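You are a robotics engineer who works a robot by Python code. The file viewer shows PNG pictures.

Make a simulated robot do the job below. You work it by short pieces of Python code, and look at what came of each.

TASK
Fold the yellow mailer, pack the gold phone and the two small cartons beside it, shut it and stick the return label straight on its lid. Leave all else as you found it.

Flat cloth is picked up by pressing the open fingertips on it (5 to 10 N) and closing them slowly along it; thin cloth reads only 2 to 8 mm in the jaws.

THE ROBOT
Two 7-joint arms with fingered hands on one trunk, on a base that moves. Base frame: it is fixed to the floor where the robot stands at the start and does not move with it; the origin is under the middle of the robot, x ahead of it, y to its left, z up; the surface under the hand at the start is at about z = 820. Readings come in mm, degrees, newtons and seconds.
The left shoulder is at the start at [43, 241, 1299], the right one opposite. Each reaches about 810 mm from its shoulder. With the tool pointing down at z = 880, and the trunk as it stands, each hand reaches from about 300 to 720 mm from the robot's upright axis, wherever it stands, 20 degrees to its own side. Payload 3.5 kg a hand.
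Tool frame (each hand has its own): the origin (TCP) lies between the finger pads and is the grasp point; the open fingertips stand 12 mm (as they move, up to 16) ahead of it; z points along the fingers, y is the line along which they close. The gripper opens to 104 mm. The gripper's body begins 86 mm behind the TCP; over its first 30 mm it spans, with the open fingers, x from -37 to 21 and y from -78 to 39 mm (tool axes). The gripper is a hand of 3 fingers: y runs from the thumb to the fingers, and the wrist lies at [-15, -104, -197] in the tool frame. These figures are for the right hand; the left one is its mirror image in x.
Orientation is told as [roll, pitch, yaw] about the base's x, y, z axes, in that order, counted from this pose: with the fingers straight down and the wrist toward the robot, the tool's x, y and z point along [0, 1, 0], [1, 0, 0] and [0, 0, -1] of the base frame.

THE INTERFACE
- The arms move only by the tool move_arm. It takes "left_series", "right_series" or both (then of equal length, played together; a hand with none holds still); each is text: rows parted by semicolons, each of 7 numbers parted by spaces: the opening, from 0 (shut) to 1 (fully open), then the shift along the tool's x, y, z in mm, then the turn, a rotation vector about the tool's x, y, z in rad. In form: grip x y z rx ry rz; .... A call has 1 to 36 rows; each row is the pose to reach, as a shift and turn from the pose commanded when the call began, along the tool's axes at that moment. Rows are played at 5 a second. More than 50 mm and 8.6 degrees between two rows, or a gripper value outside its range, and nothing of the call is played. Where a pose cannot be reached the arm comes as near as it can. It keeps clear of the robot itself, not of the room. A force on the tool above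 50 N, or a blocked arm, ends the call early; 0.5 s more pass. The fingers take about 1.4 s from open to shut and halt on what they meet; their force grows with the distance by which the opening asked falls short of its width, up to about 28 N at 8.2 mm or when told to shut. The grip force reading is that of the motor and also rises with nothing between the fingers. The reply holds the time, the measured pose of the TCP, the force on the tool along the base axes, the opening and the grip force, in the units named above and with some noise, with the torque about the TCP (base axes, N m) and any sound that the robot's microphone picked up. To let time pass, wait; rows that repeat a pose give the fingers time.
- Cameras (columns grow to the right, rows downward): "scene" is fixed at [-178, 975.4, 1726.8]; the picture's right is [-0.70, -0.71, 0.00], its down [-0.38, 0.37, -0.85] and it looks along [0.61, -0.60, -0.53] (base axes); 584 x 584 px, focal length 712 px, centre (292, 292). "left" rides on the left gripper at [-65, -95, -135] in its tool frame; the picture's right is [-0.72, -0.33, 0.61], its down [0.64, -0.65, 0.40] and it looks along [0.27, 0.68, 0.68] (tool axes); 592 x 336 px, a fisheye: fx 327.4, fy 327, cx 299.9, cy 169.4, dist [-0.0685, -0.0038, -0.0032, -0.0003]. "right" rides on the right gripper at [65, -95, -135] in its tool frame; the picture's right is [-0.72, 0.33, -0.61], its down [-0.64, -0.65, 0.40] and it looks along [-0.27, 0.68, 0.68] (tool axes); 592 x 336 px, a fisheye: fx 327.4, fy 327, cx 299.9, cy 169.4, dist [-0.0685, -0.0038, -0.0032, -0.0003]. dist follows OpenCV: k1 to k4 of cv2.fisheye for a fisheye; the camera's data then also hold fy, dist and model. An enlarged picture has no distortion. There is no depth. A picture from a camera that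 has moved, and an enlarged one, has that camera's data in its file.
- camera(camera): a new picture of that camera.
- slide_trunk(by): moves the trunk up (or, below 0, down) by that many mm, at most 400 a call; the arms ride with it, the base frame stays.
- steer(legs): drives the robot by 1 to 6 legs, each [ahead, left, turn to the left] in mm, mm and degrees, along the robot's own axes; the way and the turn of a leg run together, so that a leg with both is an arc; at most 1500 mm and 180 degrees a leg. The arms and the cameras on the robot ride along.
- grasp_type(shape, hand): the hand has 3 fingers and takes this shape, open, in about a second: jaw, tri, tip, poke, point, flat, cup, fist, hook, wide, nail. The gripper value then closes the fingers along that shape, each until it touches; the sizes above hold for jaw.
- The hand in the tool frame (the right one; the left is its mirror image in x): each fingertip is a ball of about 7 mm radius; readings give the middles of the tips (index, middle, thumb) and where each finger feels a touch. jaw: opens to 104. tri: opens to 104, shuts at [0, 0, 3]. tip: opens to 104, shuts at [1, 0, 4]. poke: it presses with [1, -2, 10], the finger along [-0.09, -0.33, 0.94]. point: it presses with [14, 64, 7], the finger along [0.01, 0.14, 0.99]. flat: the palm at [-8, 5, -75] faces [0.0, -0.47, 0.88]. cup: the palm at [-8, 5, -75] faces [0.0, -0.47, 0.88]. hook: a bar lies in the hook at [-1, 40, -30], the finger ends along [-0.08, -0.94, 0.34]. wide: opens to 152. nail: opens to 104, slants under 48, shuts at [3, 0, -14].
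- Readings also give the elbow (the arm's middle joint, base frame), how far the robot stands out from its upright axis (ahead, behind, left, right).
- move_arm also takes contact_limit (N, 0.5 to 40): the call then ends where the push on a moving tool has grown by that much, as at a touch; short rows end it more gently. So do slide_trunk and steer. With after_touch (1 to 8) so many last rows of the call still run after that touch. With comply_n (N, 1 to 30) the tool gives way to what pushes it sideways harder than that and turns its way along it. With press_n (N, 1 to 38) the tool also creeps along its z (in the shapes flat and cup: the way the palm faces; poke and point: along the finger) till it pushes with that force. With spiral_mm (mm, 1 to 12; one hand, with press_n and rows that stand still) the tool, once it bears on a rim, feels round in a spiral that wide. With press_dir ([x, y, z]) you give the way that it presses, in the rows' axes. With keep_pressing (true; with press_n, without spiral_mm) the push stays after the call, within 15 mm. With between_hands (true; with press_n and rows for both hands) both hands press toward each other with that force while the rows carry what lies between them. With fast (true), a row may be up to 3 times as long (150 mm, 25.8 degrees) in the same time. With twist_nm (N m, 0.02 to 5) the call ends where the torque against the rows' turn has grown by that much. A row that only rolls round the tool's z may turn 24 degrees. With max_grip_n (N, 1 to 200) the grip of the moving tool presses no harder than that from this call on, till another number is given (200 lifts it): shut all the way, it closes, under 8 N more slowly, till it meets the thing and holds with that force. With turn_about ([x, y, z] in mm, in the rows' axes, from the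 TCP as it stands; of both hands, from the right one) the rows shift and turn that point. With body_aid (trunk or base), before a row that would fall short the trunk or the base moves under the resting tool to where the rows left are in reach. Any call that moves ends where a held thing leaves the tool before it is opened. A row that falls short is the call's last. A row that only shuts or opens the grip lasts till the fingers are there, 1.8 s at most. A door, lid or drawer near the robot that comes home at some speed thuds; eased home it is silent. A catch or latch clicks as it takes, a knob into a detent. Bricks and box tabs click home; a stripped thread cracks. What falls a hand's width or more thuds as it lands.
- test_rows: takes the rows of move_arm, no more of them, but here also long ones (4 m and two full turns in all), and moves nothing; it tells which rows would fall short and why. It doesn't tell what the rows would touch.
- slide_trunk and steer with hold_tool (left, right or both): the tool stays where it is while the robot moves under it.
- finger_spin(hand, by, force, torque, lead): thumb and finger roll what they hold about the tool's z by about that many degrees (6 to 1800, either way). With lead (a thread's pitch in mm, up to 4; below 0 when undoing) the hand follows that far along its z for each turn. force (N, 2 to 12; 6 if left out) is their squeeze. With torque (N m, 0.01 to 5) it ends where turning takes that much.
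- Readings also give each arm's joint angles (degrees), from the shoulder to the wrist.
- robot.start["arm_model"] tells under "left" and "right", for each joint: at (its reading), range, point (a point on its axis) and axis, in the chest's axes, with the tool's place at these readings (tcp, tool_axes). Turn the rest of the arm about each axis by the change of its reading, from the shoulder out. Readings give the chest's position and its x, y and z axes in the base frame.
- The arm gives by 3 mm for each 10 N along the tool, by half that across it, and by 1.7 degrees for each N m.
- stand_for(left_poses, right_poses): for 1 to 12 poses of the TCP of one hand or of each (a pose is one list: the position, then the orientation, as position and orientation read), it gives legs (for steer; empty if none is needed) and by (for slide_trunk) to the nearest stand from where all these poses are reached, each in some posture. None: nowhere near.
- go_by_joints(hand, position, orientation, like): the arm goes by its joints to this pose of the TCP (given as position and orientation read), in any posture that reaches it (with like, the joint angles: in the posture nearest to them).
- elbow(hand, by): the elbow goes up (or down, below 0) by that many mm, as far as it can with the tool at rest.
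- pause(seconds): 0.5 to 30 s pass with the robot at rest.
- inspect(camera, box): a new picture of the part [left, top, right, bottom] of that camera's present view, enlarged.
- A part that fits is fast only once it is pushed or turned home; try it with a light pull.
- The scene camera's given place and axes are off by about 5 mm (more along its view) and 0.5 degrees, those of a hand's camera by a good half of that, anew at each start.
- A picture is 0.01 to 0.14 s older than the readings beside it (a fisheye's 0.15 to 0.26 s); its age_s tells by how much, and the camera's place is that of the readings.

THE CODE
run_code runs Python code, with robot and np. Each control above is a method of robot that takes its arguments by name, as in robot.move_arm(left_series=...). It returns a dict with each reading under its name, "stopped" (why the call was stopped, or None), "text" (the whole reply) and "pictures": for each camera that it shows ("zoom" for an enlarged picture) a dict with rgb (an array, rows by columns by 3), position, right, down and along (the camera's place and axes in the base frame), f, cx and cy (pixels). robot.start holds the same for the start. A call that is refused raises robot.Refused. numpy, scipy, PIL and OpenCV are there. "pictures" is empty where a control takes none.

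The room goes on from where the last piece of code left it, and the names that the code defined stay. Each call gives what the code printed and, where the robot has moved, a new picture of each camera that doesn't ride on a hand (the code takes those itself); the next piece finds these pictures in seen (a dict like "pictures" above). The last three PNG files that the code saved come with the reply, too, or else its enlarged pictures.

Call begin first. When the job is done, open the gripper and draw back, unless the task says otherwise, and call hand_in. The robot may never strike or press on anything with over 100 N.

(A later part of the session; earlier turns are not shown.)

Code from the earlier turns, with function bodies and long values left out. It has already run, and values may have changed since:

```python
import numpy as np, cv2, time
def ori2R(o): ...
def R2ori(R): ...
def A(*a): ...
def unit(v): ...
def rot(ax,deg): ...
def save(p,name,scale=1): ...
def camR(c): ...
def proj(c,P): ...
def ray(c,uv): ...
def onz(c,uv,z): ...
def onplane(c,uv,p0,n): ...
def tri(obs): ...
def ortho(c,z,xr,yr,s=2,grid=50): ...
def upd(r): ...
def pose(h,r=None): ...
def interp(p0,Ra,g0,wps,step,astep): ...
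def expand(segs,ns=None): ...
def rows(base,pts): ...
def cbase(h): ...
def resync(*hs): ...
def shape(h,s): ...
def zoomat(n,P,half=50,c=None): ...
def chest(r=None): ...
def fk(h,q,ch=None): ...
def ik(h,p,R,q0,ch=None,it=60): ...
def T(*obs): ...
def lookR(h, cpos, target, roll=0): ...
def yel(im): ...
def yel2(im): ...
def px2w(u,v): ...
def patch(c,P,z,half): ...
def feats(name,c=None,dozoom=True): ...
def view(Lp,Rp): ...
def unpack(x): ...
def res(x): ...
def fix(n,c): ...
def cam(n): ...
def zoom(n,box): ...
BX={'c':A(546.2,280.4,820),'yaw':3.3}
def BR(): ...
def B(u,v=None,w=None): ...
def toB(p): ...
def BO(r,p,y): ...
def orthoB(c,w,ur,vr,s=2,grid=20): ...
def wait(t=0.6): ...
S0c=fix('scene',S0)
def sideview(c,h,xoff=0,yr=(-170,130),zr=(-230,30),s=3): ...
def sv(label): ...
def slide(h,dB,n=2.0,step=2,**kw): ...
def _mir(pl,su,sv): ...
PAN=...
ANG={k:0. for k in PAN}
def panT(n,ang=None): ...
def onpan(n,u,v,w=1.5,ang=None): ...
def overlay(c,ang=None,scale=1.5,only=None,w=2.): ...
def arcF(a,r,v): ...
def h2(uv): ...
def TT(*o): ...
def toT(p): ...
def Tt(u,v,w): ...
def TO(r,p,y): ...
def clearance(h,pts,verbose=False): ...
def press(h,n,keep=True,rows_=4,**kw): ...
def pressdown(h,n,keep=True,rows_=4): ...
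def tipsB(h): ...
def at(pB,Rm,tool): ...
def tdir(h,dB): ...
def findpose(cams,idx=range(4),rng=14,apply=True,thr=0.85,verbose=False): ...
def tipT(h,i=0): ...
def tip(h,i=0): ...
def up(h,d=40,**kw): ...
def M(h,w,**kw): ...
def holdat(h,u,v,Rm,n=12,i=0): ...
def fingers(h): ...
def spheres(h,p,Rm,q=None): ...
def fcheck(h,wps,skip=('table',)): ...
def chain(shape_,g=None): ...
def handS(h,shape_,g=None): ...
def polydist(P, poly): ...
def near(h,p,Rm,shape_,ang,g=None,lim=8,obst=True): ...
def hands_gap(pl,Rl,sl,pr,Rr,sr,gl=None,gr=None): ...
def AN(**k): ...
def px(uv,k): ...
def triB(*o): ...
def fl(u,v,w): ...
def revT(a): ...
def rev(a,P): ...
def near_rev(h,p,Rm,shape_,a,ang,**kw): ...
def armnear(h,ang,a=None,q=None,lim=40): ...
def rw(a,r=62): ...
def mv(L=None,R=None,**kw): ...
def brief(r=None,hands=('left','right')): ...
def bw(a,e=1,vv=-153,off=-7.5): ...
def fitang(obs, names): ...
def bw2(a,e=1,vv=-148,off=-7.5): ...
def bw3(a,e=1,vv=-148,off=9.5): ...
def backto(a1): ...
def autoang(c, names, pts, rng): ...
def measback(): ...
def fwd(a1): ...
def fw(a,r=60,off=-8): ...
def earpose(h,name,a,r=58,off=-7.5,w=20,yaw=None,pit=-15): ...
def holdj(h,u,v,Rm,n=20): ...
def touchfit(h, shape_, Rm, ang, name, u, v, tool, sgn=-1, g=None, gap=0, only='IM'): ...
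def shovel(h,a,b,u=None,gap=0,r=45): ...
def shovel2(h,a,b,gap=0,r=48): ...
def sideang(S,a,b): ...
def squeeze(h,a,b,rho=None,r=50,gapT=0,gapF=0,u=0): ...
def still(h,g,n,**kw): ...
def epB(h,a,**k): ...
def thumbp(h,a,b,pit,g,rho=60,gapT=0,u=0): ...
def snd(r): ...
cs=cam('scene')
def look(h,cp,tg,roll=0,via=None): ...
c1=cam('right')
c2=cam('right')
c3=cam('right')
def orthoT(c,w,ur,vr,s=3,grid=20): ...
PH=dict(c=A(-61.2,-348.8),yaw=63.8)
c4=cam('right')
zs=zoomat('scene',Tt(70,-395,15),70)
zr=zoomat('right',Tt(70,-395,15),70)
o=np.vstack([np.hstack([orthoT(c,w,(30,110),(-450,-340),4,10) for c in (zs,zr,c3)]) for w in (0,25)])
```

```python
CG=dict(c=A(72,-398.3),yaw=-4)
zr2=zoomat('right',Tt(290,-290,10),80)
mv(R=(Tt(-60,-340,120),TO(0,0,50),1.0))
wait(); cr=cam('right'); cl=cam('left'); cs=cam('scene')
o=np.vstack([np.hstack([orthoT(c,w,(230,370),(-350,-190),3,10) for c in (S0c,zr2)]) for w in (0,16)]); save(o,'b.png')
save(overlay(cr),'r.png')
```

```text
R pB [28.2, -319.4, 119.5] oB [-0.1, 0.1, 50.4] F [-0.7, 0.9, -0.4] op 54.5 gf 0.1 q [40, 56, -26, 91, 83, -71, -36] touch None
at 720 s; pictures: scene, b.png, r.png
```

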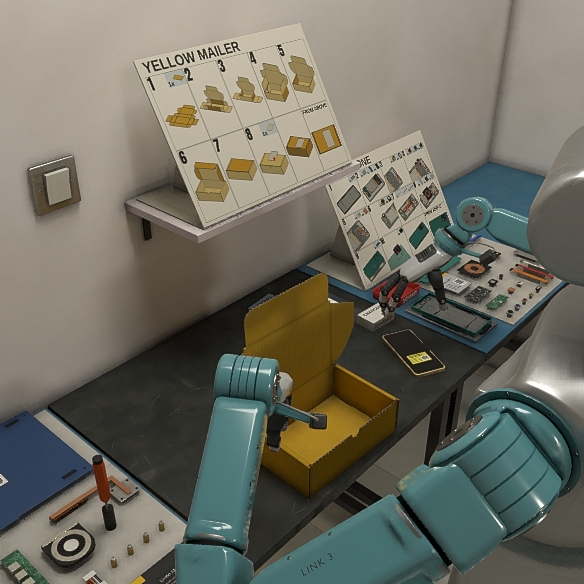

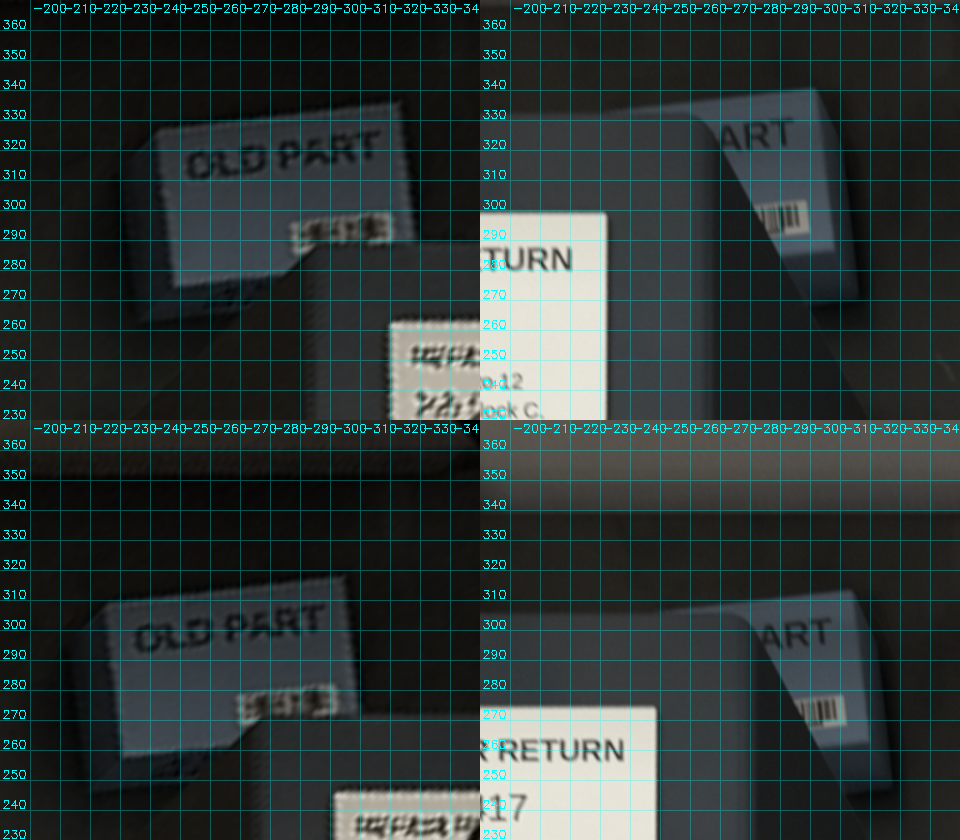

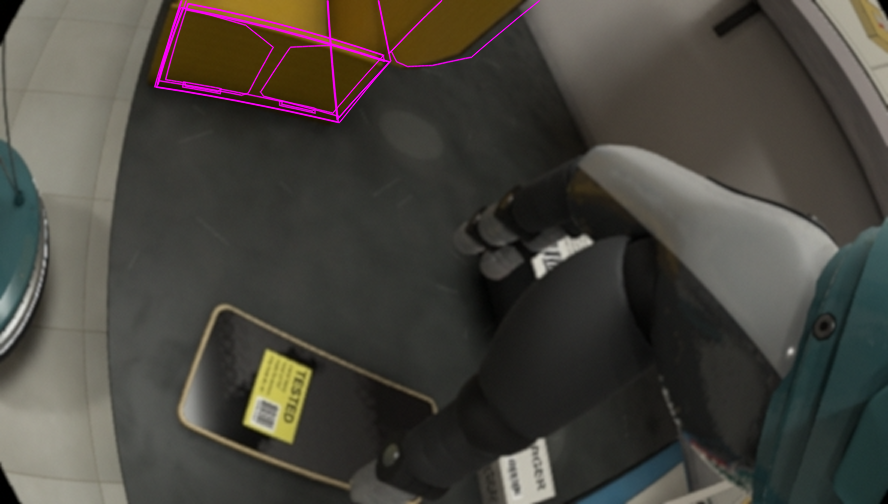

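```python
code='''
import cv2
from scipy.optimize import least_squares
from scipy.ndimage import map_coordinates, gaussian_filter
def ymap(c):
    im=c['rgb'].astype(float)+1; r,g,b=im[...,0],im[...,1],im[...,2]
    s=(np.minimum(r,g*1.25)-b)/(r+12); return gaussian_filter(np.clip(s,0,1)*(r>g*1.02)*(g>r*.45),.6)
def projN(c,P): return np.array([proj(c,p) for p in P])
def samples(step=10):
    out=[]
    for n in PAN:
        if n.startswith(('ear','inner')): continue
        poly=np.array(PAN[n][3],float)
        for i in range(len(poly)):
            a,b=poly[i],poly[(i+1)%len(poly)]; L=np.linalg.norm(b-a); k=max(1,int(L/step))
            for t in (np.arange(k)+.5)/k:
                for w in (0.,2.): out.append((n,np.r_[a+(b-a)*t,w],np.r_[(b-a)/L,0]))
    return out
SMP=samples()
def world(S,ang,x3,off=0):
    T_={n:panT(n,ang) for n in PAN}; P=np.array([T_[n][0]@(p+d*off)+T_[n][1] for n,p,d in S])
    P=P@rot([0,0,1],x3[2]).T+A(x3[0],x3[1],0); return BX['c']+P@BR().T
def silh(c,ang,x3,k=2):
    H,W=c['rgb'].shape[:2]; m=np.zeros((H*k,W*k),np.uint8)
    for n in PAN:
        if n.startswith('ear'): continue
        poly=np.array(PAN[n][3],float); pts=np.concatenate([np.linspace(poly[i],poly[(i+1)%len(poly)],6)[:-1] for i in range(len(poly))])
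        for w in (0.,1.,2.):
            q=projN(c,world([(n,np.r_[p,w],np.zeros(3)) for p in pts],ang,x3)); 
            if np.isfinite(q).all() and np.abs(q).max()<5000: cv2.fillPoly(m,[(((q+.5)*k-.5)*8).astype(np.int32)],1,shift=3)
    return m
def silfit(cams,names=(),pose_=True,Rs=(14,8,4),apply=True):
    x=np.r_[0,0,0,[ANG[n] for n in names]].astype(float); Y=[ymap(c) for c in cams]
    for R_ in Rs:
        ang=AN(**dict(zip(names,x[3:]))); obs=[]
        for c,y in zip(cams,Y):
            m=silh(c,ang,x); H,W=y.shape
            q=projN(c,world(SMP,ang,x)); q2=projN(c,world(SMP,ang,x,1.)); t=q2-q; t/=np.linalg.norm(t,axis=1)[:,None]+1e-9; nn=np.c_[t[:,1],-t[:,0]]
            S=[];Q=[];N=[]
            for i in range(len(SMP)):
                if not(np.isfinite(q[i]).all() and R_+4<q[i,0]<W-R_-4 and R_+4<q[i,1]<H-R_-4): continue
                f=lambda d: m[int((q[i,1]+nn[i,1]*d+.5)*2),int((q[i,0]+nn[i,0]*d+.5)*2)]
                a,b=f(1.),f(-1.)
                if a==b: continue
                n_=nn[i]*(1 if b else -1); ds=np.arange(-R_-2,R_+2.1,.5)
                v=map_coordinates(y,[q[i,1]+n_[1]*ds,q[i,0]+n_[0]*ds],order=1)
                cand=[j for j in range(4,len(ds)-5) if v[j]>=.3>v[j+1] and v[j-4]>.38 and v[j+5]<.22]
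                if not cand: continue
                j=min(cand,key=lambda j:abs(ds[j])); d=ds[j]+.5*(v[j]-.3)/(v[j]-v[j+1])
                S.append(SMP[i]);Q.append(q[i]+n_*d);N.append(n_)
            if S: obs.append((c,S,np.array(Q),np.array(N)))
        def res(z):
            a=AN(**dict(zip(names,z[3:]))); zz=z if pose_ else np.zeros(3)
            return np.concatenate([((projN(c,world(S,a,zz))-Q)*N).sum(1) for c,S,Q,N in obs]+[(z-x)*.02])
        s=least_squares(res,x,loss='cauchy',f_scale=max(R_/5,.8),diff_step=None); x=s.x
    if not pose_: x[:3]=0
    print('silfit',x[:3].round(1),dict(zip(names,x[3:].round(1))),'n',[len(o[1]) for o in obs],'med',np.median(np.abs(s.fun)).round(2))
    if apply: BX['c']=B(x[0],x[1],0); BX['yaw']+=x[2]; ANG.update(zip(names,x[3:])); print('box T',toT(BX['c']).round(1),round(BX['yaw'],2))
'''
open('lib9.py','w').write(code); exec(code)
mv(R=(B(-40,-215,190),BO(0,0,50),1.0),L=(B(-60,230,190),BO(0,0,-60),1.0))
wait(); cr=cam('right'); cl=cam('left'); cs=cam('scene')
import time; t=time.time(); silfit([cr,cl,cs],['back','lid','dustL','dustR','tuck']); print(time.time()-t)
save(overlay(cl),'l.png'); save(overlay(cr),'r.png'); save(overlay(cs,None,2)[500:1168,300:1000],'s.png')
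```

```text
L pB [-61.0, 231.4, 190.5] oB [-0.4, -0.1, -59.9] F [0.7, 0.0, 0.5] op 90.2 gf 0.1 q [45, 56, -31, 123, 81, -77, -10] touch None
R pB [-38.8, -214.1, 191.5] oB [0.0, 0.1, 50.3] F [-0.2, -0.7, 1.0] op 104.2 gf 0.0 q [42, 57, -27, 120, 77, -77, -6] touch None
silfit [-3.7 -0.7 -2.5] {'back': np.float64(88.5), 'lid': np.float64(-4.0), 'dustL': np.float64(-2.5), 'dustR': np.float64(2.3), 'tuck': np.float64(2.7)} n [133, 155, 224] med 0.73
box T [-90.4 -19.8   0. ] 0.45
26.228331804275513
at 724 s; pictures: scene, l.png, r.png, s.png
```

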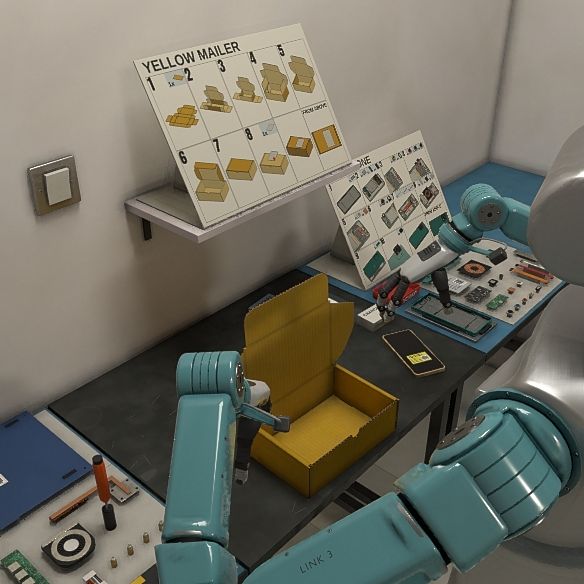

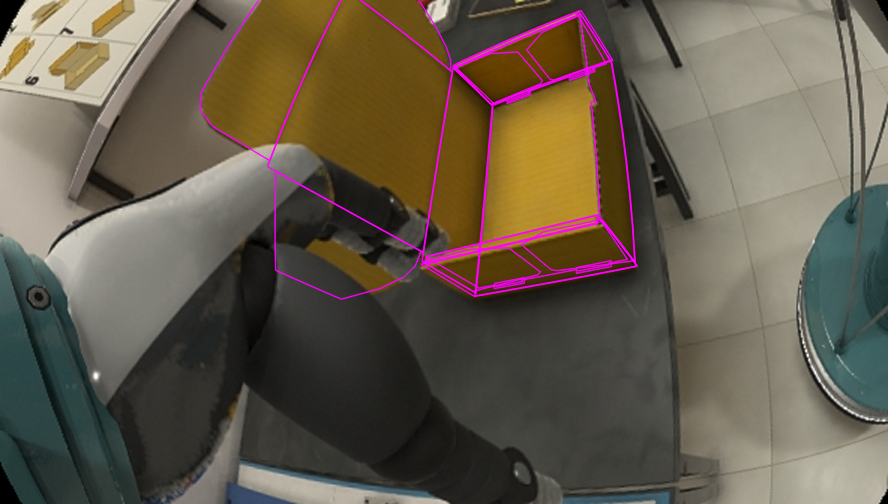

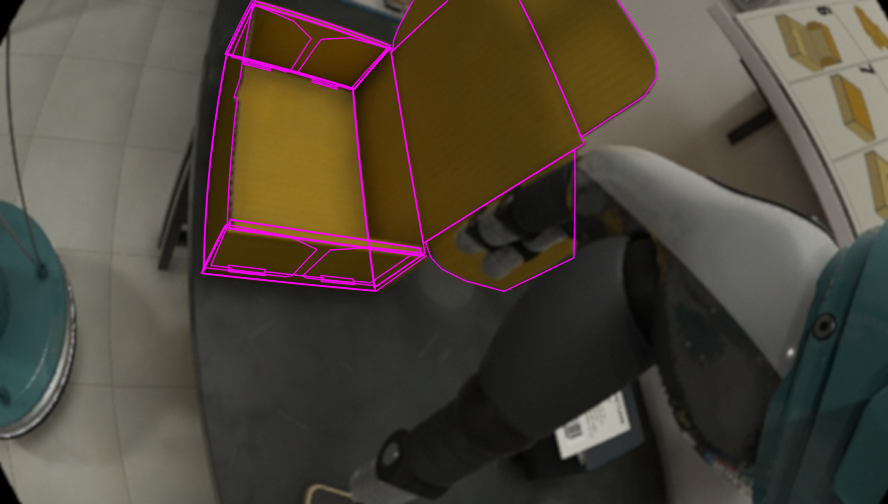

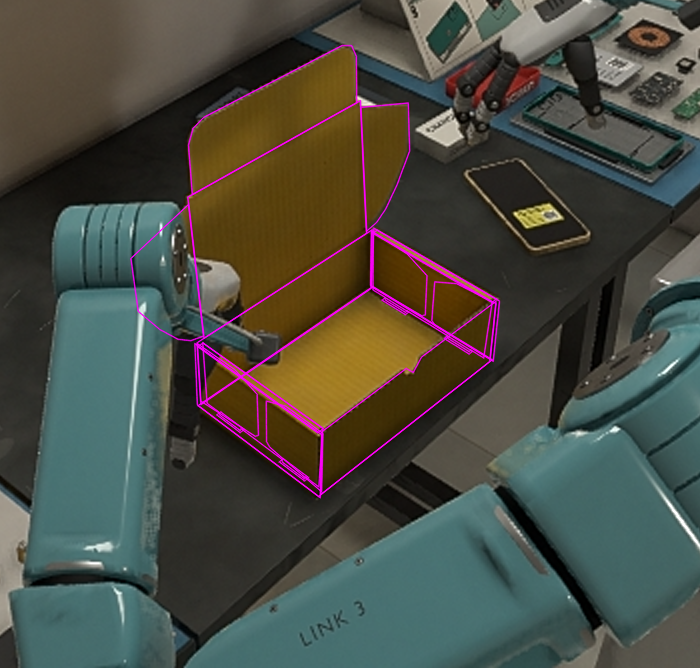

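```python
Rg=TO(0,0,PH['yaw']); pg=Tt(PH['c'][0],PH['c'][1],11)
for u in (-5,0,5,10):
    p=B(u,0,13); print(u,near('right',p,BO(0,0,0),'jaw',ANG,g=.78,lim=12,obst=False))
mv(R=[(pg+A(0,0,90),Rg,.88),(pg+A(0,0,12),Rg,.88)])
wait(); zoomat('right',pg,90)
r=mv(R=(pg+A(0,0,-6),Rg,.88),step=3,contact_limit=2.5)
wait(); print(toT(pose('right')[0]),[tipT('right',i).round(1) for i in range(3)]); save(cam('right'),'r.png',1.5); zoomat('scene',pg,100)
```

```text
-5 {'I2:floor+': 5, 'I2t:floor+': 0, 'M2:floor+': 6, 'M2t:floor+': 0, 'T2:floor+': 8, 'T2t:floor+': 1, 'T1:front+': 10, 'T2:front+': 12}
0 {'I2:floor+': 5, 'I2t:floor+': 0, 'M2:floor+': 6, 'M2t:floor+': 0, 'T2:floor+': 8, 'T2t:floor+': 1, 'M0:back+': 9, 'M1:back+': 9}
5 {'I2:floor+': 5, 'I2t:floor+': 0, 'M2:floor+': 6, 'M2t:floor+': 0, 'T2:floor+': 8, 'T2t:floor+': 1, 'M0:back+': 4, 'M1:back+': 4, 'M2:back+': 9}
10 {'I2:floor+': 5, 'I2t:floor+': 0, 'M2:floor+': 6, 'M2t:floor+': 0, 'T2:floor+': 8, 'T2t:floor+': 1, 'I0:back+': 11, 'I1:back+': 7, 'I2:back+': 9, 'I2t:back+': 9, 'M0:back+': -1, 'M1:back+': -1, 'M2:back+': 4, 'M2t:back+': 9, 'M0:lid+': 10}
R pB [46.1, -325.9, 20.9] oB [0.4, 0.2, 66.6] F [0.7, 0.2, 0.2] op 92.5 gf 0.2 q [40, 47, -29, 71, 86, -72, -66] touch None
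STOPPED: stopped in row 5 (right hand): the force on the tool changed by as much as was asked; the commanded pose now l
R pB [46.2, -324.5, 11.8] oB [0.3, -0.1, 66.6] F [0.5, -0.1, 0.3] op 92.4 gf 0.1 q [39, 46, -29, 69, 86, -71, -67] touch [None, [-10.0, 54.1, 11.9], None]
[ -60.44012401 -346.39520985   13.5       ] [array([ -42.3, -296.3,   10.2]), array([ -27.3, -303.9,    9.4]), array([ -84.7, -395.2,   10.5])]
at 736 s; pictures: scene, r.png
```

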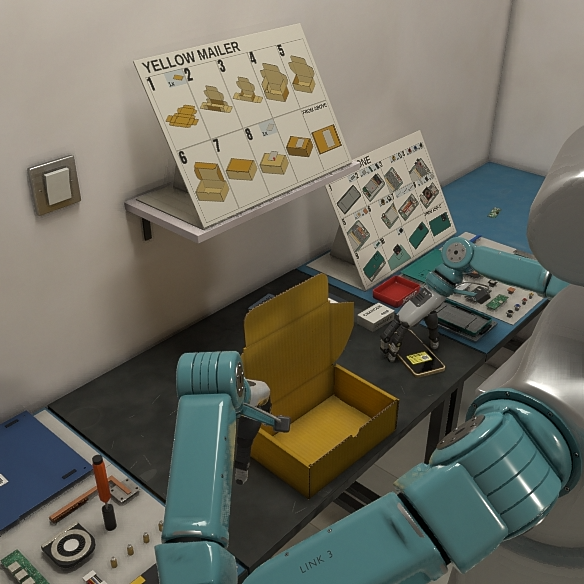

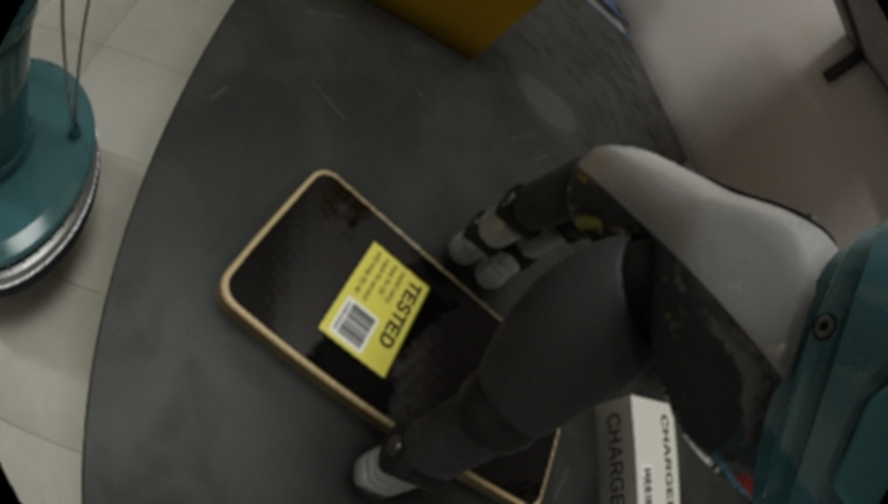

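```python
still('right',.8,4,press_n=3)
r=still('right',0.0,7,press_n=3,max_grip_n=16)
print(toT(pose('right')[0]),[tipT('right',i).round(1) for i in range(3)])
up('right',12,step=3); resync(); r=wait(1); brief(r,('right',)); print(r['right_ft_torque'])
save(cam('right'),'r.png',1.5); z=zoomat('scene',pg,100); save(z,'z.png')
```

```text
STOPPED: stopped in row 4 (right hand): the held thing left the tool; the commanded pose is now the measured one
R pB [46.2, -327.0, 10.5] oB [0.3, 0.0, 66.6] F [-0.2, -0.8, 2.14] op 85.0 gf 0.0 q [39, 46, -29, 69, 86, -71, -67] touch [None, [-11.3, 51.5, 13.0], None]
R pB [46.5, -326.5, 10.2] oB [0.2, -0.1, 66.6] F [0.35, 0.65, 2.65] op 66.0 gf 15.7 q [39, 46, -29, 69, 86, -71, -67] touch [[5.9, 35.6, 4.0], [-10.7, 37.6, 5.7], [-0.3, -36.3, 3.1]]
[ -60.14440253 -348.21525073   10.2       ] [array([ -47.1, -310.1,    6.3]), array([ -32.3, -316.5,    7.2]), array([ -78.1, -385.1,    7.9])]
R pB [46.4, -326.0, 22.4] oB [0.3, 0.0, 66.6] F [-0.18, -0.1, -1.68] op 66.0 gf 16.5 q [39, 47, -29, 71, 86, -72, -66] touch [[6.1, 36.1, 4.0], [-12.3, 37.3, 2.3], [0.2, -35.6, 2.9]]
[0.01, -0.01, 0.03]
at 748 s; pictures: scene, r.png, z.png
```

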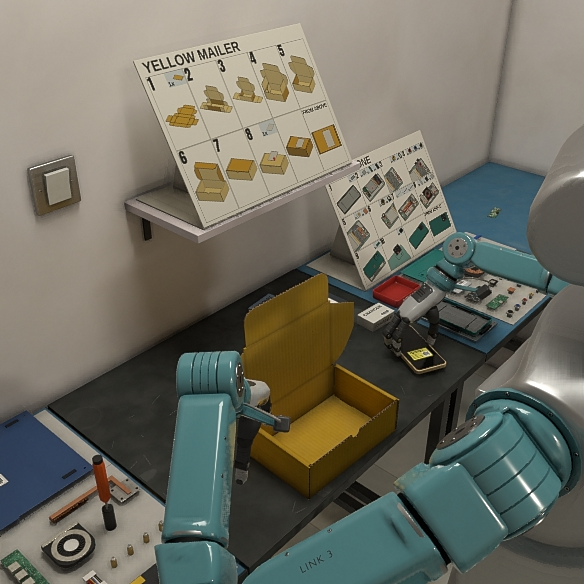

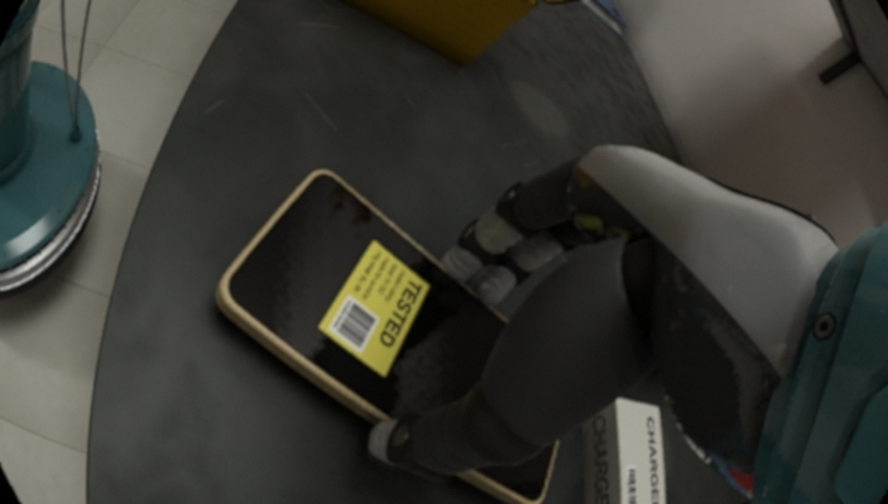

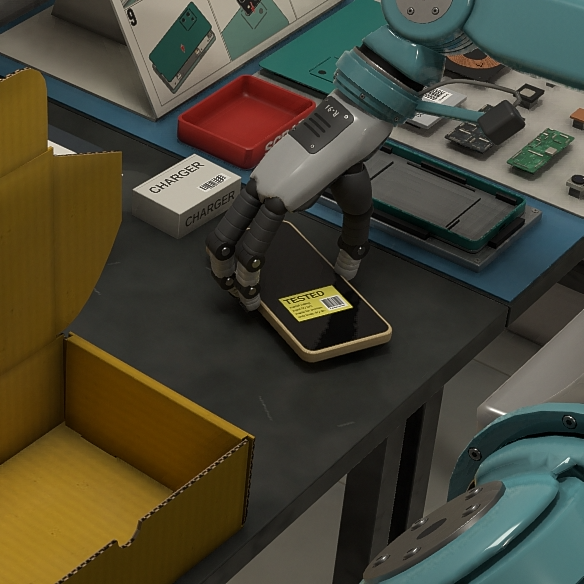

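```python
mv(R=[(B(0,-255,26),BO(0,0,0))],step=10,astep=3)
r=wait(1.5); brief(r,('right',))
if r['right_mean force'][2]<-1 and r['right_opening']>62:
    mv(R=[(B(0,-245,100),BO(0,0,0)),(B(0,0,100),BO(0,0,0))],step=10)
    r=wait(); brief(r,('right',))
cr=cam('right'); cl=cam('left')
save(cr,'r.png',1.5); save(cl,'l.png',1.5)
save(np.hstack([orthoB(c,toB(pose('right')[0])[2]-2,(-90,90),(-130,130),2.4) for c in (cr,cl)]),'o.png')
```

```text
R pB [0.5, -254.9, 27.1] oB [0.3, -0.2, -0.2] F [-0.1, -0.8, -0.9] op 65.6 gf 15.9 q [15, 41, -22, 116, 20, -73, 37] touch [[6.5, 36.2, 4.5], [-11.4, 35.7, 4.4], [-0.3, -35.9, 2.9]]
R pB [0.5, -255.2, 26.9] oB [0.2, -0.1, -0.1] F [-0.01, 0.06, -1.57] op 65.5 gf 16.1 q [15, 41, -22, 116, 20, -73, 37] touch [[5.8, 35.5, 4.4], [-11.1, 35.6, 4.1], [0.0, -36.5, 2.5]]
R pB [-0.0, -0.3, 99.1] oB [0.1, -0.1, -0.1] F [0.5, -0.1, -1.5] op 65.5 gf 16.5 q [42, 7, -52, 108, 3, -102, 55] touch [[5.5, 35.6, 4.1], [-10.9, 36.0, 4.1], [-0.1, -35.6, 3.3]]
R pB [0.1, -0.5, 99.2] oB [0.2, -0.1, -0.1] F [-0.12, -0.54, -1.87] op 65.5 gf 15.9 q [42, 7, -52, 108, 3, -102, 55] touch [[5.7, 36.1, 3.8], [-10.9, 35.9, 4.2], [-0.3, -35.7, 4.3]]
at 766 s; pictures: scene, r.png, l.png, o.png
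```

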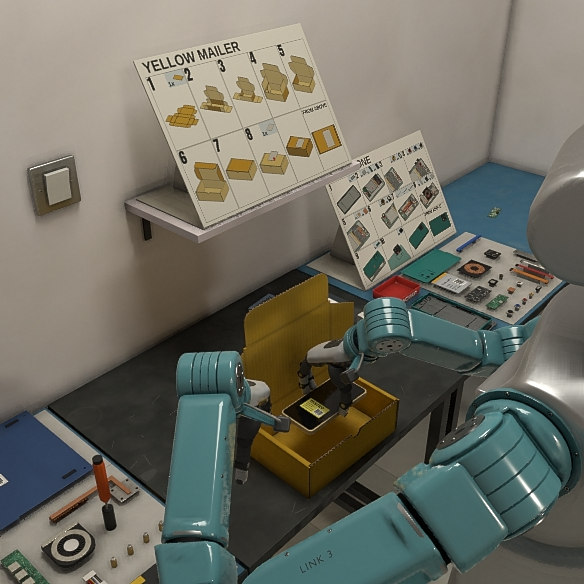

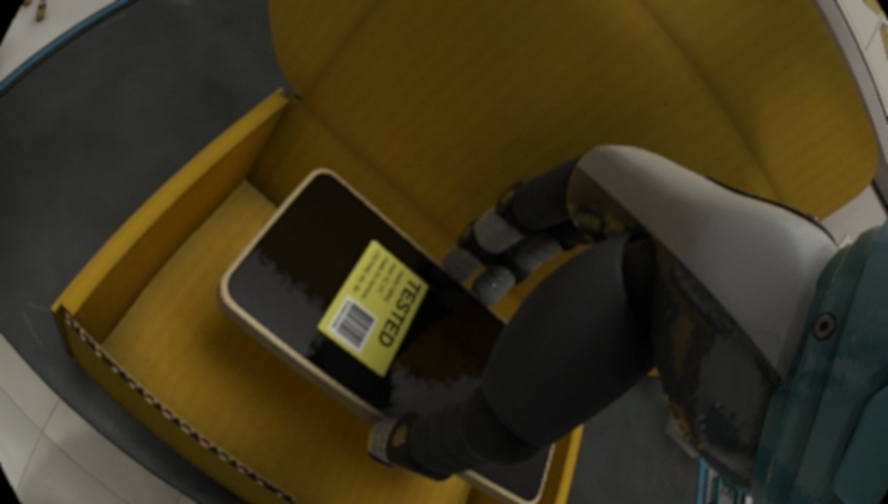

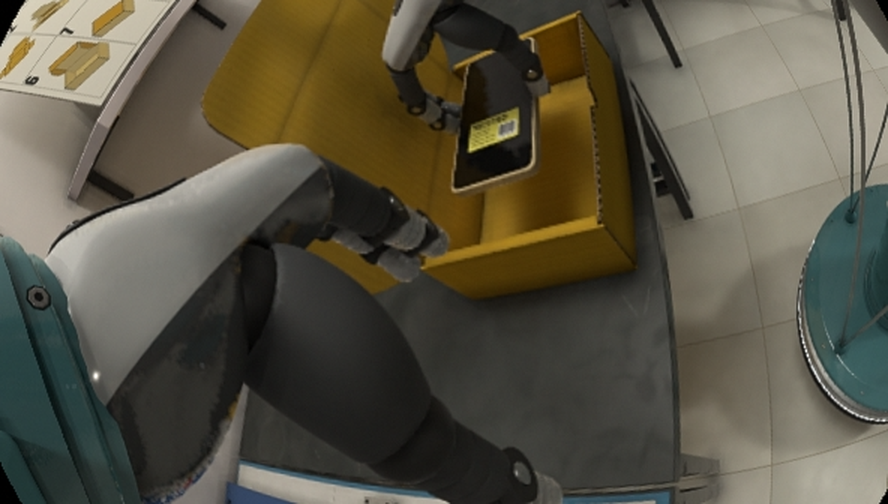

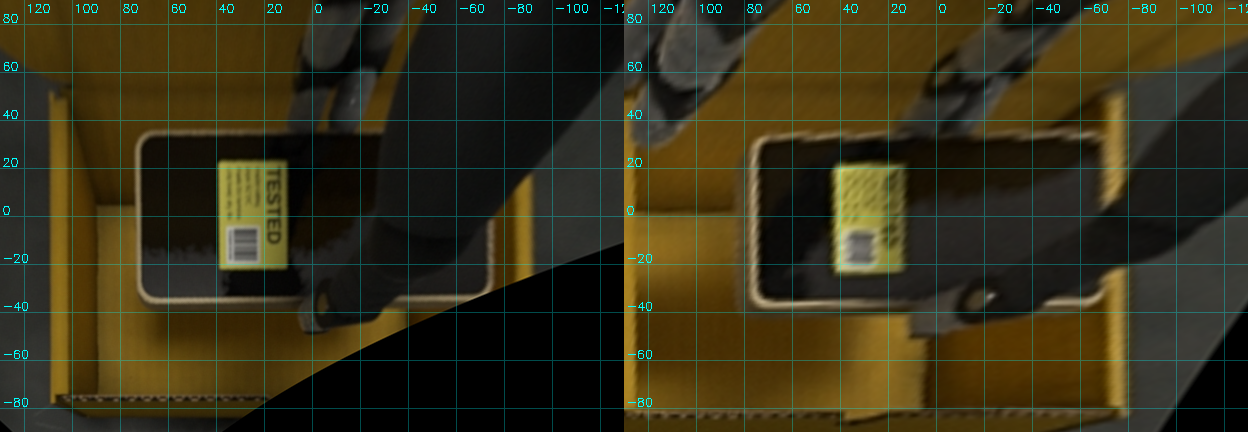

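```python
Rm=BO(0,0,0)
mv(R=[(B(4,0,22),Rm)],step=8,contact_limit=4)
r=mv(R=[(B(4,0,8),Rm)],step=2,contact_limit=2.5)
r=wait(); brief(r,('right',))
for pit in (0,8,15):
  for yaw in (0,90):
    Rm=BO(0,pit,yaw)
    print(pit,yaw,[near('right',B(u,0,15),Rm,'jaw',ANG,g=0,lim=8,obst=False) for u in (-46,-12)])
```

```text
R pB [3.6, -0.6, 21.9] oB [0.1, -0.1, -0.1] F [0.5, 0.0, -2.1] op 65.1 gf 16.2 q [36, 9, -55, 99, -2, -89, 57] touch [[6.2, 35.8, 3.8], [-11.4, 35.7, 4.6], [0.2, -35.6, 5.5]]
STOPPED: stopped in row 1 (right hand): the held thing left the tool; the commanded pose is now the measured one
R pB [3.6, 0.5, 21.4] oB [0.2, -0.2, -0.1] F [-0.8, 0.2, 0.9] op 17.5 gf 15.8 q [36, 9, -55, 99, -2, -89, 57] touch [None, [-6.2, 10.2, 8.6], None]
R pB [4.4, 1.4, 23.6] oB [0.3, -0.3, -0.1] F [0.2, -0.06, 3.33] op 0.1 gf 3.3 q [36, 9, -54, 99, -2, -89, 57] touch [None, None, [3.0, -10.0, 12.0]]
0 0 [{'I2:floor+': 6, 'I2t:floor+': 2, 'M2:floor+': 6, 'M2t:floor+': 2, 'T2t:floor+': 3, 'T0:front+': 7, 'T0:front-': -5, 'T1:front+': -5}, {'I2:floor+': 6, 'I2t:floor+': 2, 'M2:floor+': 6, 'M2t:floor+': 2, 'T2t:floor+': 3}]
0 90 [{'I2:floor+': 6, 'I2t:floor+': 2, 'M2:floor+': 6, 'M2t:floor+': 2, 'T2t:floor+': 3}, {'I2:floor+': 6, 'I2t:floor+': 2, 'M2:floor+': 6, 'M2t:floor+': 2, 'T2t:floor+': 3}]
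8 0 [{'I2:floor+': 5, 'I2t:floor+': 1, 'M2:floor+': 5, 'M2t:floor+': 1, 'T2t:floor+': 4, 'T0:front+': 0, 'T1:front+': 1}, {'I2:floor+': 5, 'I2t:floor+': 1, 'M2:floor+': 5, 'M2t:floor+': 1, 'T2t:floor+': 4}]
8 90 [{'I2:floor+': 5, 'I2t:floor+': 1, 'M2:floor+': 5, 'M2t:floor+': 1, 'T2t:floor+': 4}, {'I2:floor+': 5, 'I2t:floor+': 1, 'M2:floor+': 5, 'M2t:floor+': 1, 'T2t:floor+': 4}]
15 0 [{'I2:floor+': 4, 'I2t:floor+': 0, 'M2:floor+': 4, 'M2t:floor+': 0, 'T2t:floor+': 5, 'T0:front+': 7, 'T1:front+': 7}, {'I2:floor+': 4, 'I2t:floor+': 0, 'M2:floor+': 4, 'M2t:floor+': 0, 'T2t:floor+': 5}]
15 90 [{'I2:floor+': 4, 'I2t:floor+': 0, 'M2:floor+': 4, 'M2t:floor+': 0, 'T2t:floor+': 5}, {'I2:floor+': 4, 'I2t:floor+': 0, 'M2:floor+': 4, 'M2t:floor+': 0, 'T2t:floor+': 5}]
at 774 s; pictures: scene
```

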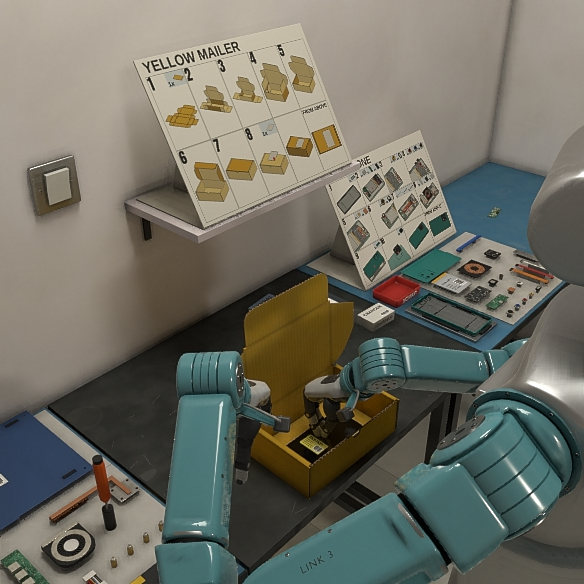

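```python
print(snd(r))
up('right',110,max_grip_n=200); resync()
mv(R=(B(-30,-110,150),BO(0,0,35)))
wait(); cr=cam('right'); cl=cam('left'); cs=cam('scene')
zr=zoomat('right',B(0,0,10),110)
save(zr,'z.png'); save(overlay(cr),'r.png')
save(np.hstack([orthoB(c,11,(-90,90),(-130,130),2.4) for c in (zr,cl)]),'o.png')
```

```text
[]
R pB [-32.0, -108.4, 152.0] oB [-0.2, 0.0, 35.1] F [0.0, 0.3, -0.2] op 0.1 gf 27.8 q [43, 38, -40, 127, 44, -87, 26] touch None
at 783 s; pictures: scene, z.png, r.png, o.png
```

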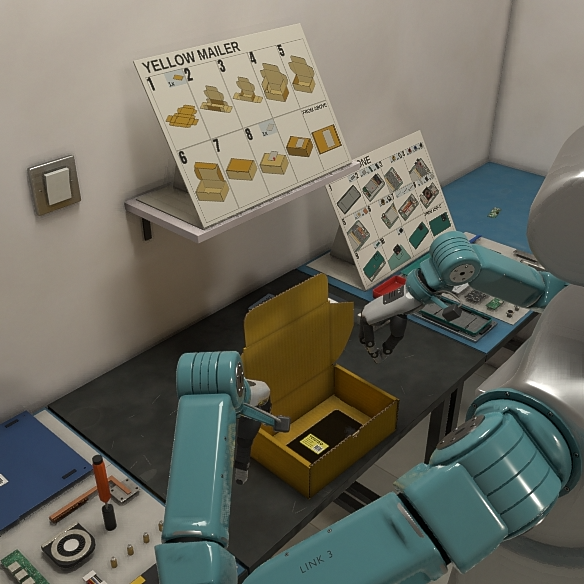

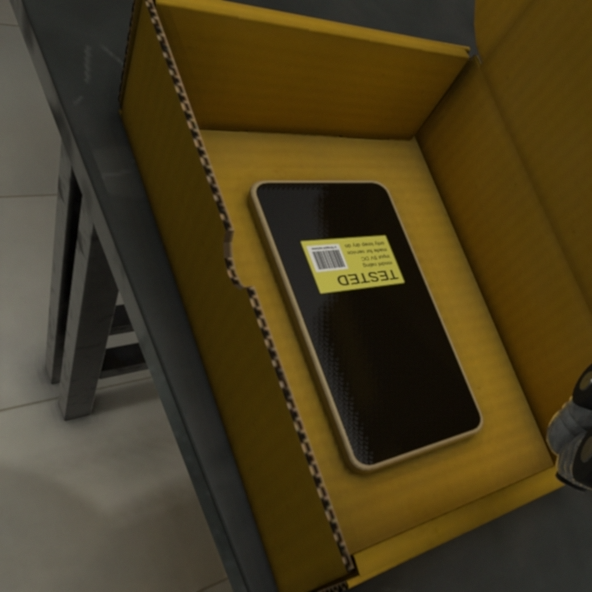

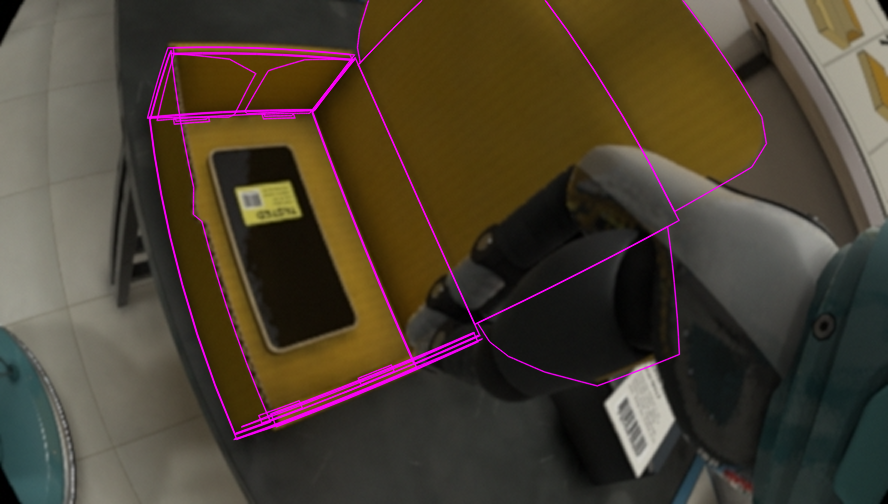

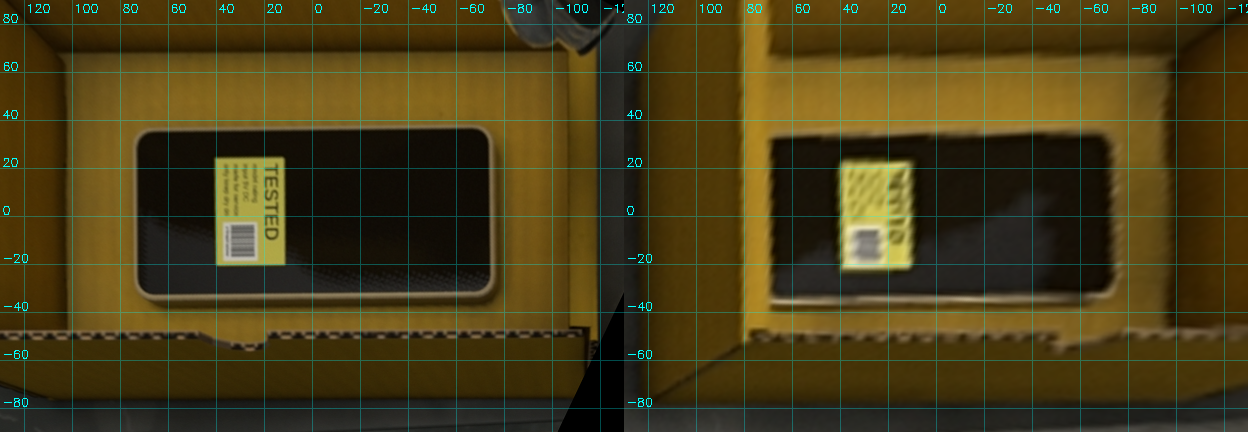

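```python
def wallhold(h,u=-10,w=45,n=0):
    sv=1 if h=='left' else -1; Rm=BO(0,0,-90*sv); p=B(u,113.5*sv,w)
    M(h,[(p+A(0,0,65),Rm,.3),(p,Rm,.3)],quiet=True); still(h,0,5,max_grip_n=20)
    if n: pressdown(h,n)
Rp=rot(BR()[:,1],9)@BO(0,0,90)
for u in (-56,-20): print(near('right',B(u,0,16),Rp,'jaw',ANG,g=0,lim=8,obst=False), hands_gap(B(-10,113.5,45),BO(0,0,-90),'jaw',B(u,0,16),Rp,'jaw',gl=0,gr=0))
print(near('left',B(-10,113.5,45),BO(0,0,-90),'jaw',ANG,g=.3,lim=10))
mv(R=[(B(-50,0,110),Rp),(B(-56,0,16),Rp),(B(-20,0,16),Rp)],test=True)
```

```text
{'I2:floor+': 8, 'I2t:floor+': 4, 'M2:floor+': 6, 'M2t:floor+': 1, 'T2t:floor+': 4, 'I1:front+': 4, 'I2:front+': 4, 'I2t:front+': 4} (40, 'I0', 'palm')
{'I2:floor+': 8, 'I2t:floor+': 4, 'M2:floor+': 6, 'M2t:floor+': 1, 'T2t:floor+': 4} (33, 'M0', 'palm')
{'I2t:innerL-': 10, 'M2t:innerL-': 10}
  [chk] right {} reach 494 ikerr 0.0 [ 51.  17. -53.  75.  76. -74. -46.]
every row is in reach
right fingertips at the last pose, as now bent (base frame): [[428.0, 261.0, 834.0], [442.0, 259.0, 833.0], [435.0, 256.0, 835.0]]
at 786 s; pictures: scene
```

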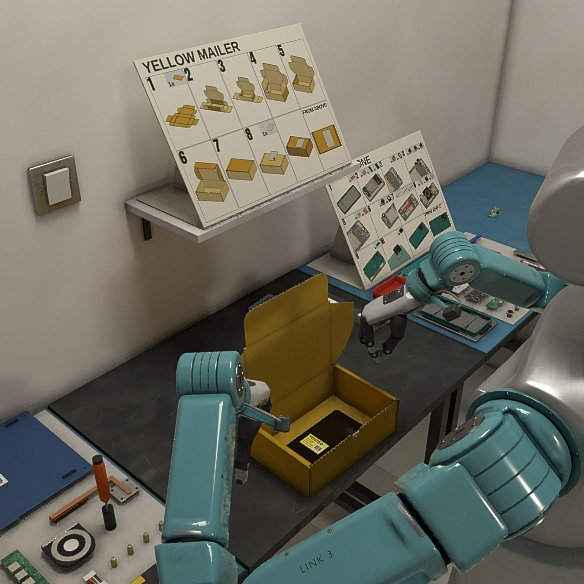

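```python
wallhold('left')
mv(R=[(B(-43,-1,105),Rp),(B(-54,-1,30),Rp)],step=10)
r=mv(R=[(B(-55,-1,15.5),Rp)],step=3,contact_limit=3)
wait(); print(tipsB('right'))
r=mv(R=[(B(-20,-1,15.5),Rp)],step=3,contact_limit=3.5)
r=wait(); brief(r); print(tipsB('right'))
cr=cam('right'); save(cr,'r.png',1.5); save(orthoB(cr,11,(-90,90),(-130,130),2.4),'o.png')
```

```text
L pB [-10.3, 113.4, 43.8] oB [-0.2, -0.1, -89.6] F [-0.15, -0.42, 0.46] op 1.6 gf 20.3 q [50, 27, -50, 85, 78, -75, -54] touch [[-4.5, 4.6, 4.4], [11.4, 4.3, 3.4], [0.1, -5.5, 2.9]]
R pB [-55.9, 0.5, 31.1] oB [9.1, -0.2, 90.0] F [0.2, 0.2, 0.9] op 0.1 gf 28.0 q [47, 20, -53, 88, 73, -75, -38] touch None
R pB [-56.6, 1.0, 16.6] oB [9.1, -0.1, 90.0] F [1.0, -0.1, -0.3] op 0.1 gf 27.5 q [46, 20, -54, 86, 73, -74, -40] touch None
[[-64.1   5.5  13.5]
 [-50.1   2.9  13.1]
 [-57.1   0.   14.9]]
R pB [-22.4, 0.2, 15.5] oB [9.2, -0.1, 90.0] F [-0.3, 0.2, 0.5] op 0.1 gf 28.2 q [50, 16, -52, 76, 75, -74, -46] touch None
L pB [-9.7, 116.2, 42.9] oB [-0.1, 0.0, -90.2] F [1.44, -0.02, 1.81] op 0.7 gf 20.2 q [50, 27, -50, 85, 78, -76, -54] touch [[-4.1, 3.7, 4.9], [11.0, 4.1, 4.0], [-0.9, -6.4, 3.4]]
R pB [-22.6, 0.4, 15.6] oB [9.1, -0.1, 90.0] F [-0.66, 0.1, 0.13] op 0.1 gf 28.7 q [50, 16, -52, 76, 75, -74, -45] touch None
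[[-30.2   4.8  12.3]
 [-16.2   2.2  11.9]
 [-23.2  -0.7  13.7]]
at 802 s; pictures: scene, r.png, o.png
```

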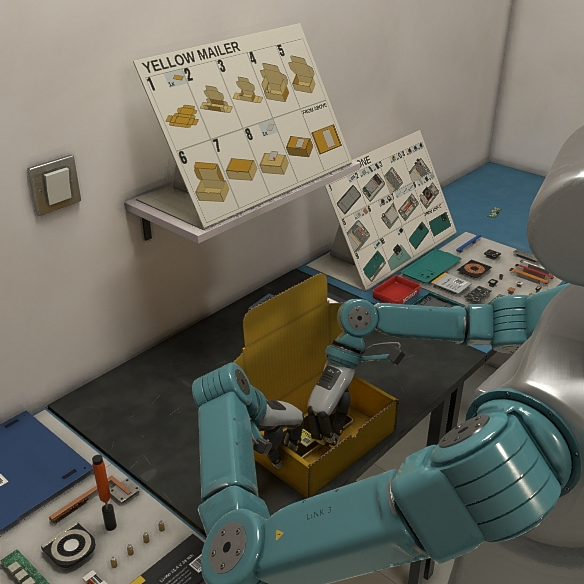

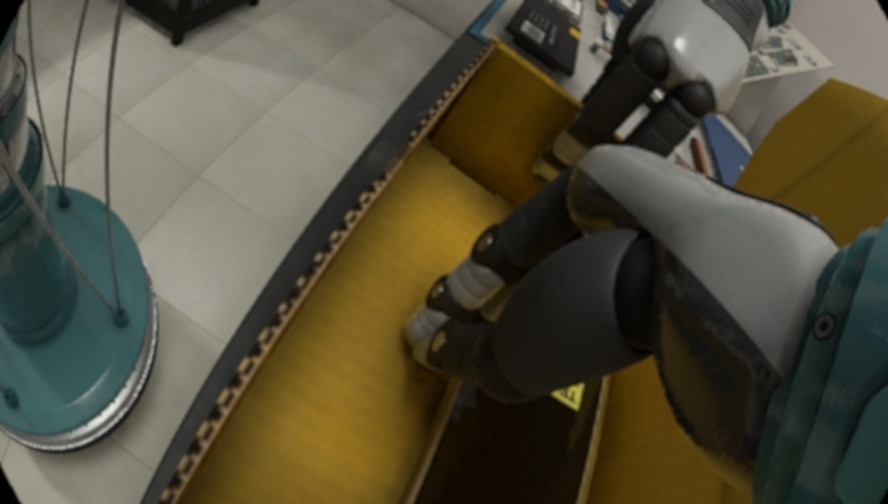

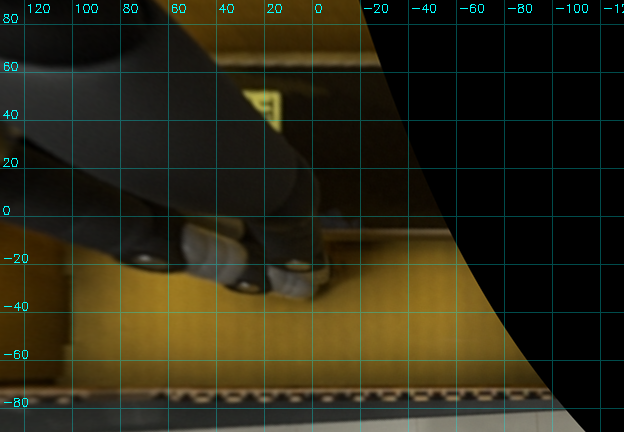

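```python
r=mv(R=[(B(-15,-1,15.5),Rp)],step=2,contact_limit=2.5); print(tipsB('right'))
mv(R=[(B(-24,-1,18),Rp),(B(-24,-1,110),Rp),(B(-30,-130,150),BO(0,0,45))],step=12)
still('left',.3,4,max_grip_n=200); up('left',60); mv(L=(B(-60,230,190),BO(0,0,-60),1.0))
wait(); cr=cam('right'); cl=cam('left'); cs=cam('scene')
silfit([cr,cl,cs],['lid','dustL','dustR','tuck'],Rs=(6,3))
save(overlay(cr),'r.png'); save(np.hstack([orthoB(c,11,(-90,90),(-130,130),2.4) for c in (cr,cl)]),'o.png')
```

```text
R pB [-16.6, 1.7, 17.0] oB [9.2, -0.1, 90.0] F [-1.1, -0.3, 0.5] op 0.1 gf 27.7 q [51, 16, -52, 74, 75, -74, -46] touch None
[[-24.2   6.1  13.7]
 [-10.2   3.5  13.3]
 [-17.2   0.6  15.1]]
R pB [-30.5, -127.9, 151.7] oB [0.2, 0.0, 45.1] F [-0.4, 0.0, -0.2] op 0.1 gf 28.3 q [43, 44, -38, 125, 55, -80, 14] touch None
L pB [-11.2, 115.9, 43.0] oB [0.0, 0.1, -90.2] F [-0.06, -0.27, 0.59] op 32.1 gf 0.1 q [50, 27, -50, 85, 78, -76, -54] touch None
L pB [-60.0, 229.0, 191.5] oB [-0.1, -0.2, -59.9] F [0.2, 0.6, 0.1] op 97.3 gf 0.1 q [46, 54, -31, 120, 82, -78, -14] touch None
silfit [-0.4  3.5 -0.3] {'lid': np.float64(-5.3), 'dustL': np.float64(1.5), 'dustR': np.float64(3.4), 'tuck': np.float64(5.1)} n [113, 153, 212] med 0.65
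box T [-90.6 -16.3   0. ] 0.14
at 816 s; pictures: scene, r.png, o.png
```

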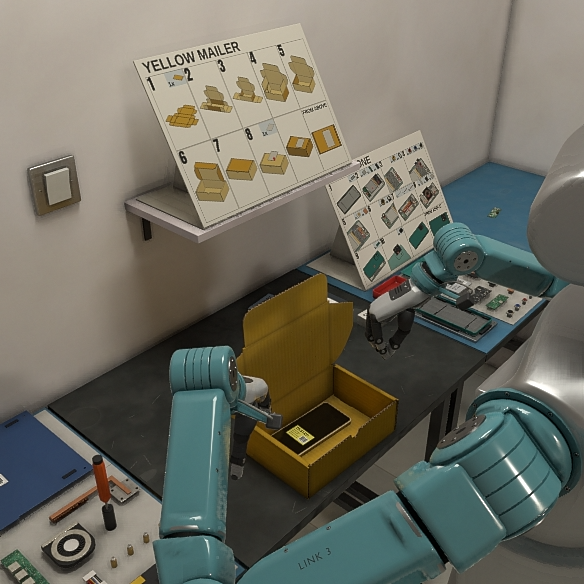

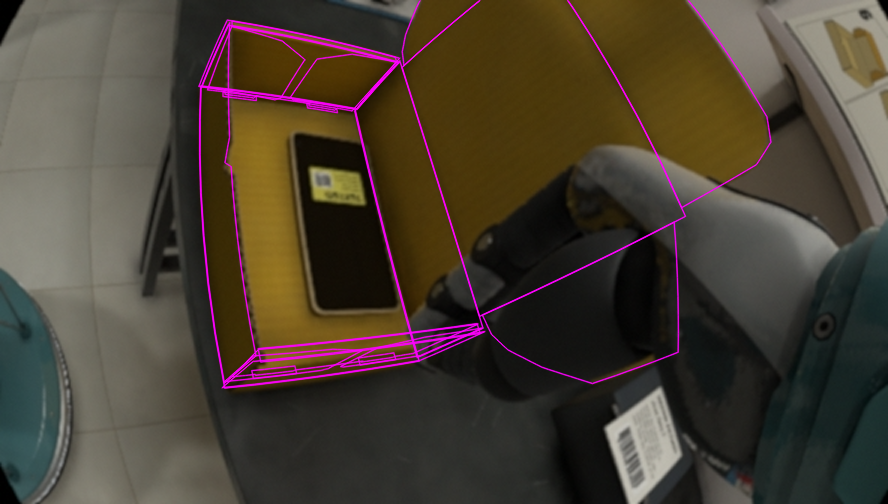

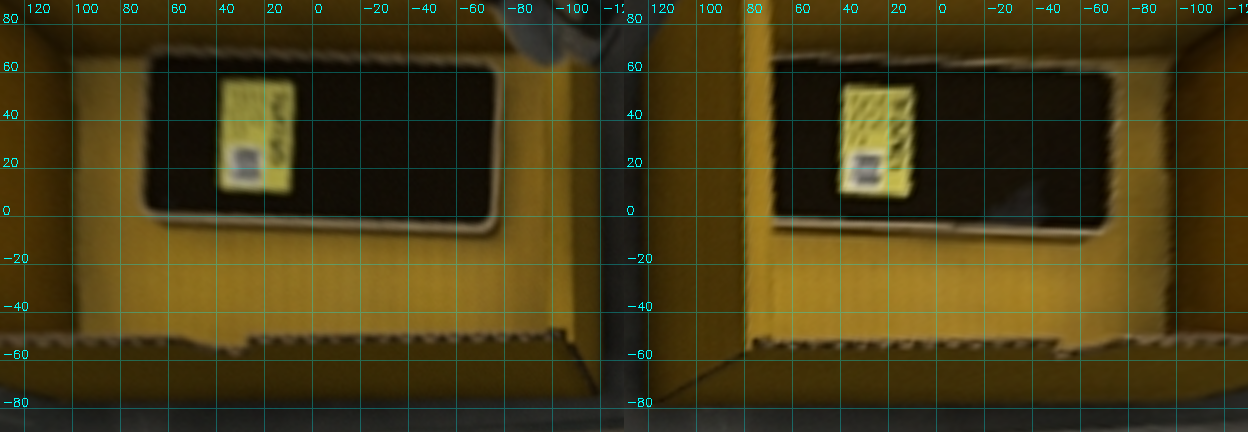

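```python
o=np.hstack([orthoT(c,w,(0,300),(-620,-330),1.6,20) for c,w in ((cs,0),(cs,22),(c4,22))]); save(o,'b.png')
save(zoomat('scene',Tt(150,-520,60),200),'z.png')
```

```text
at 818 s; pictures: b.png, z.png
```

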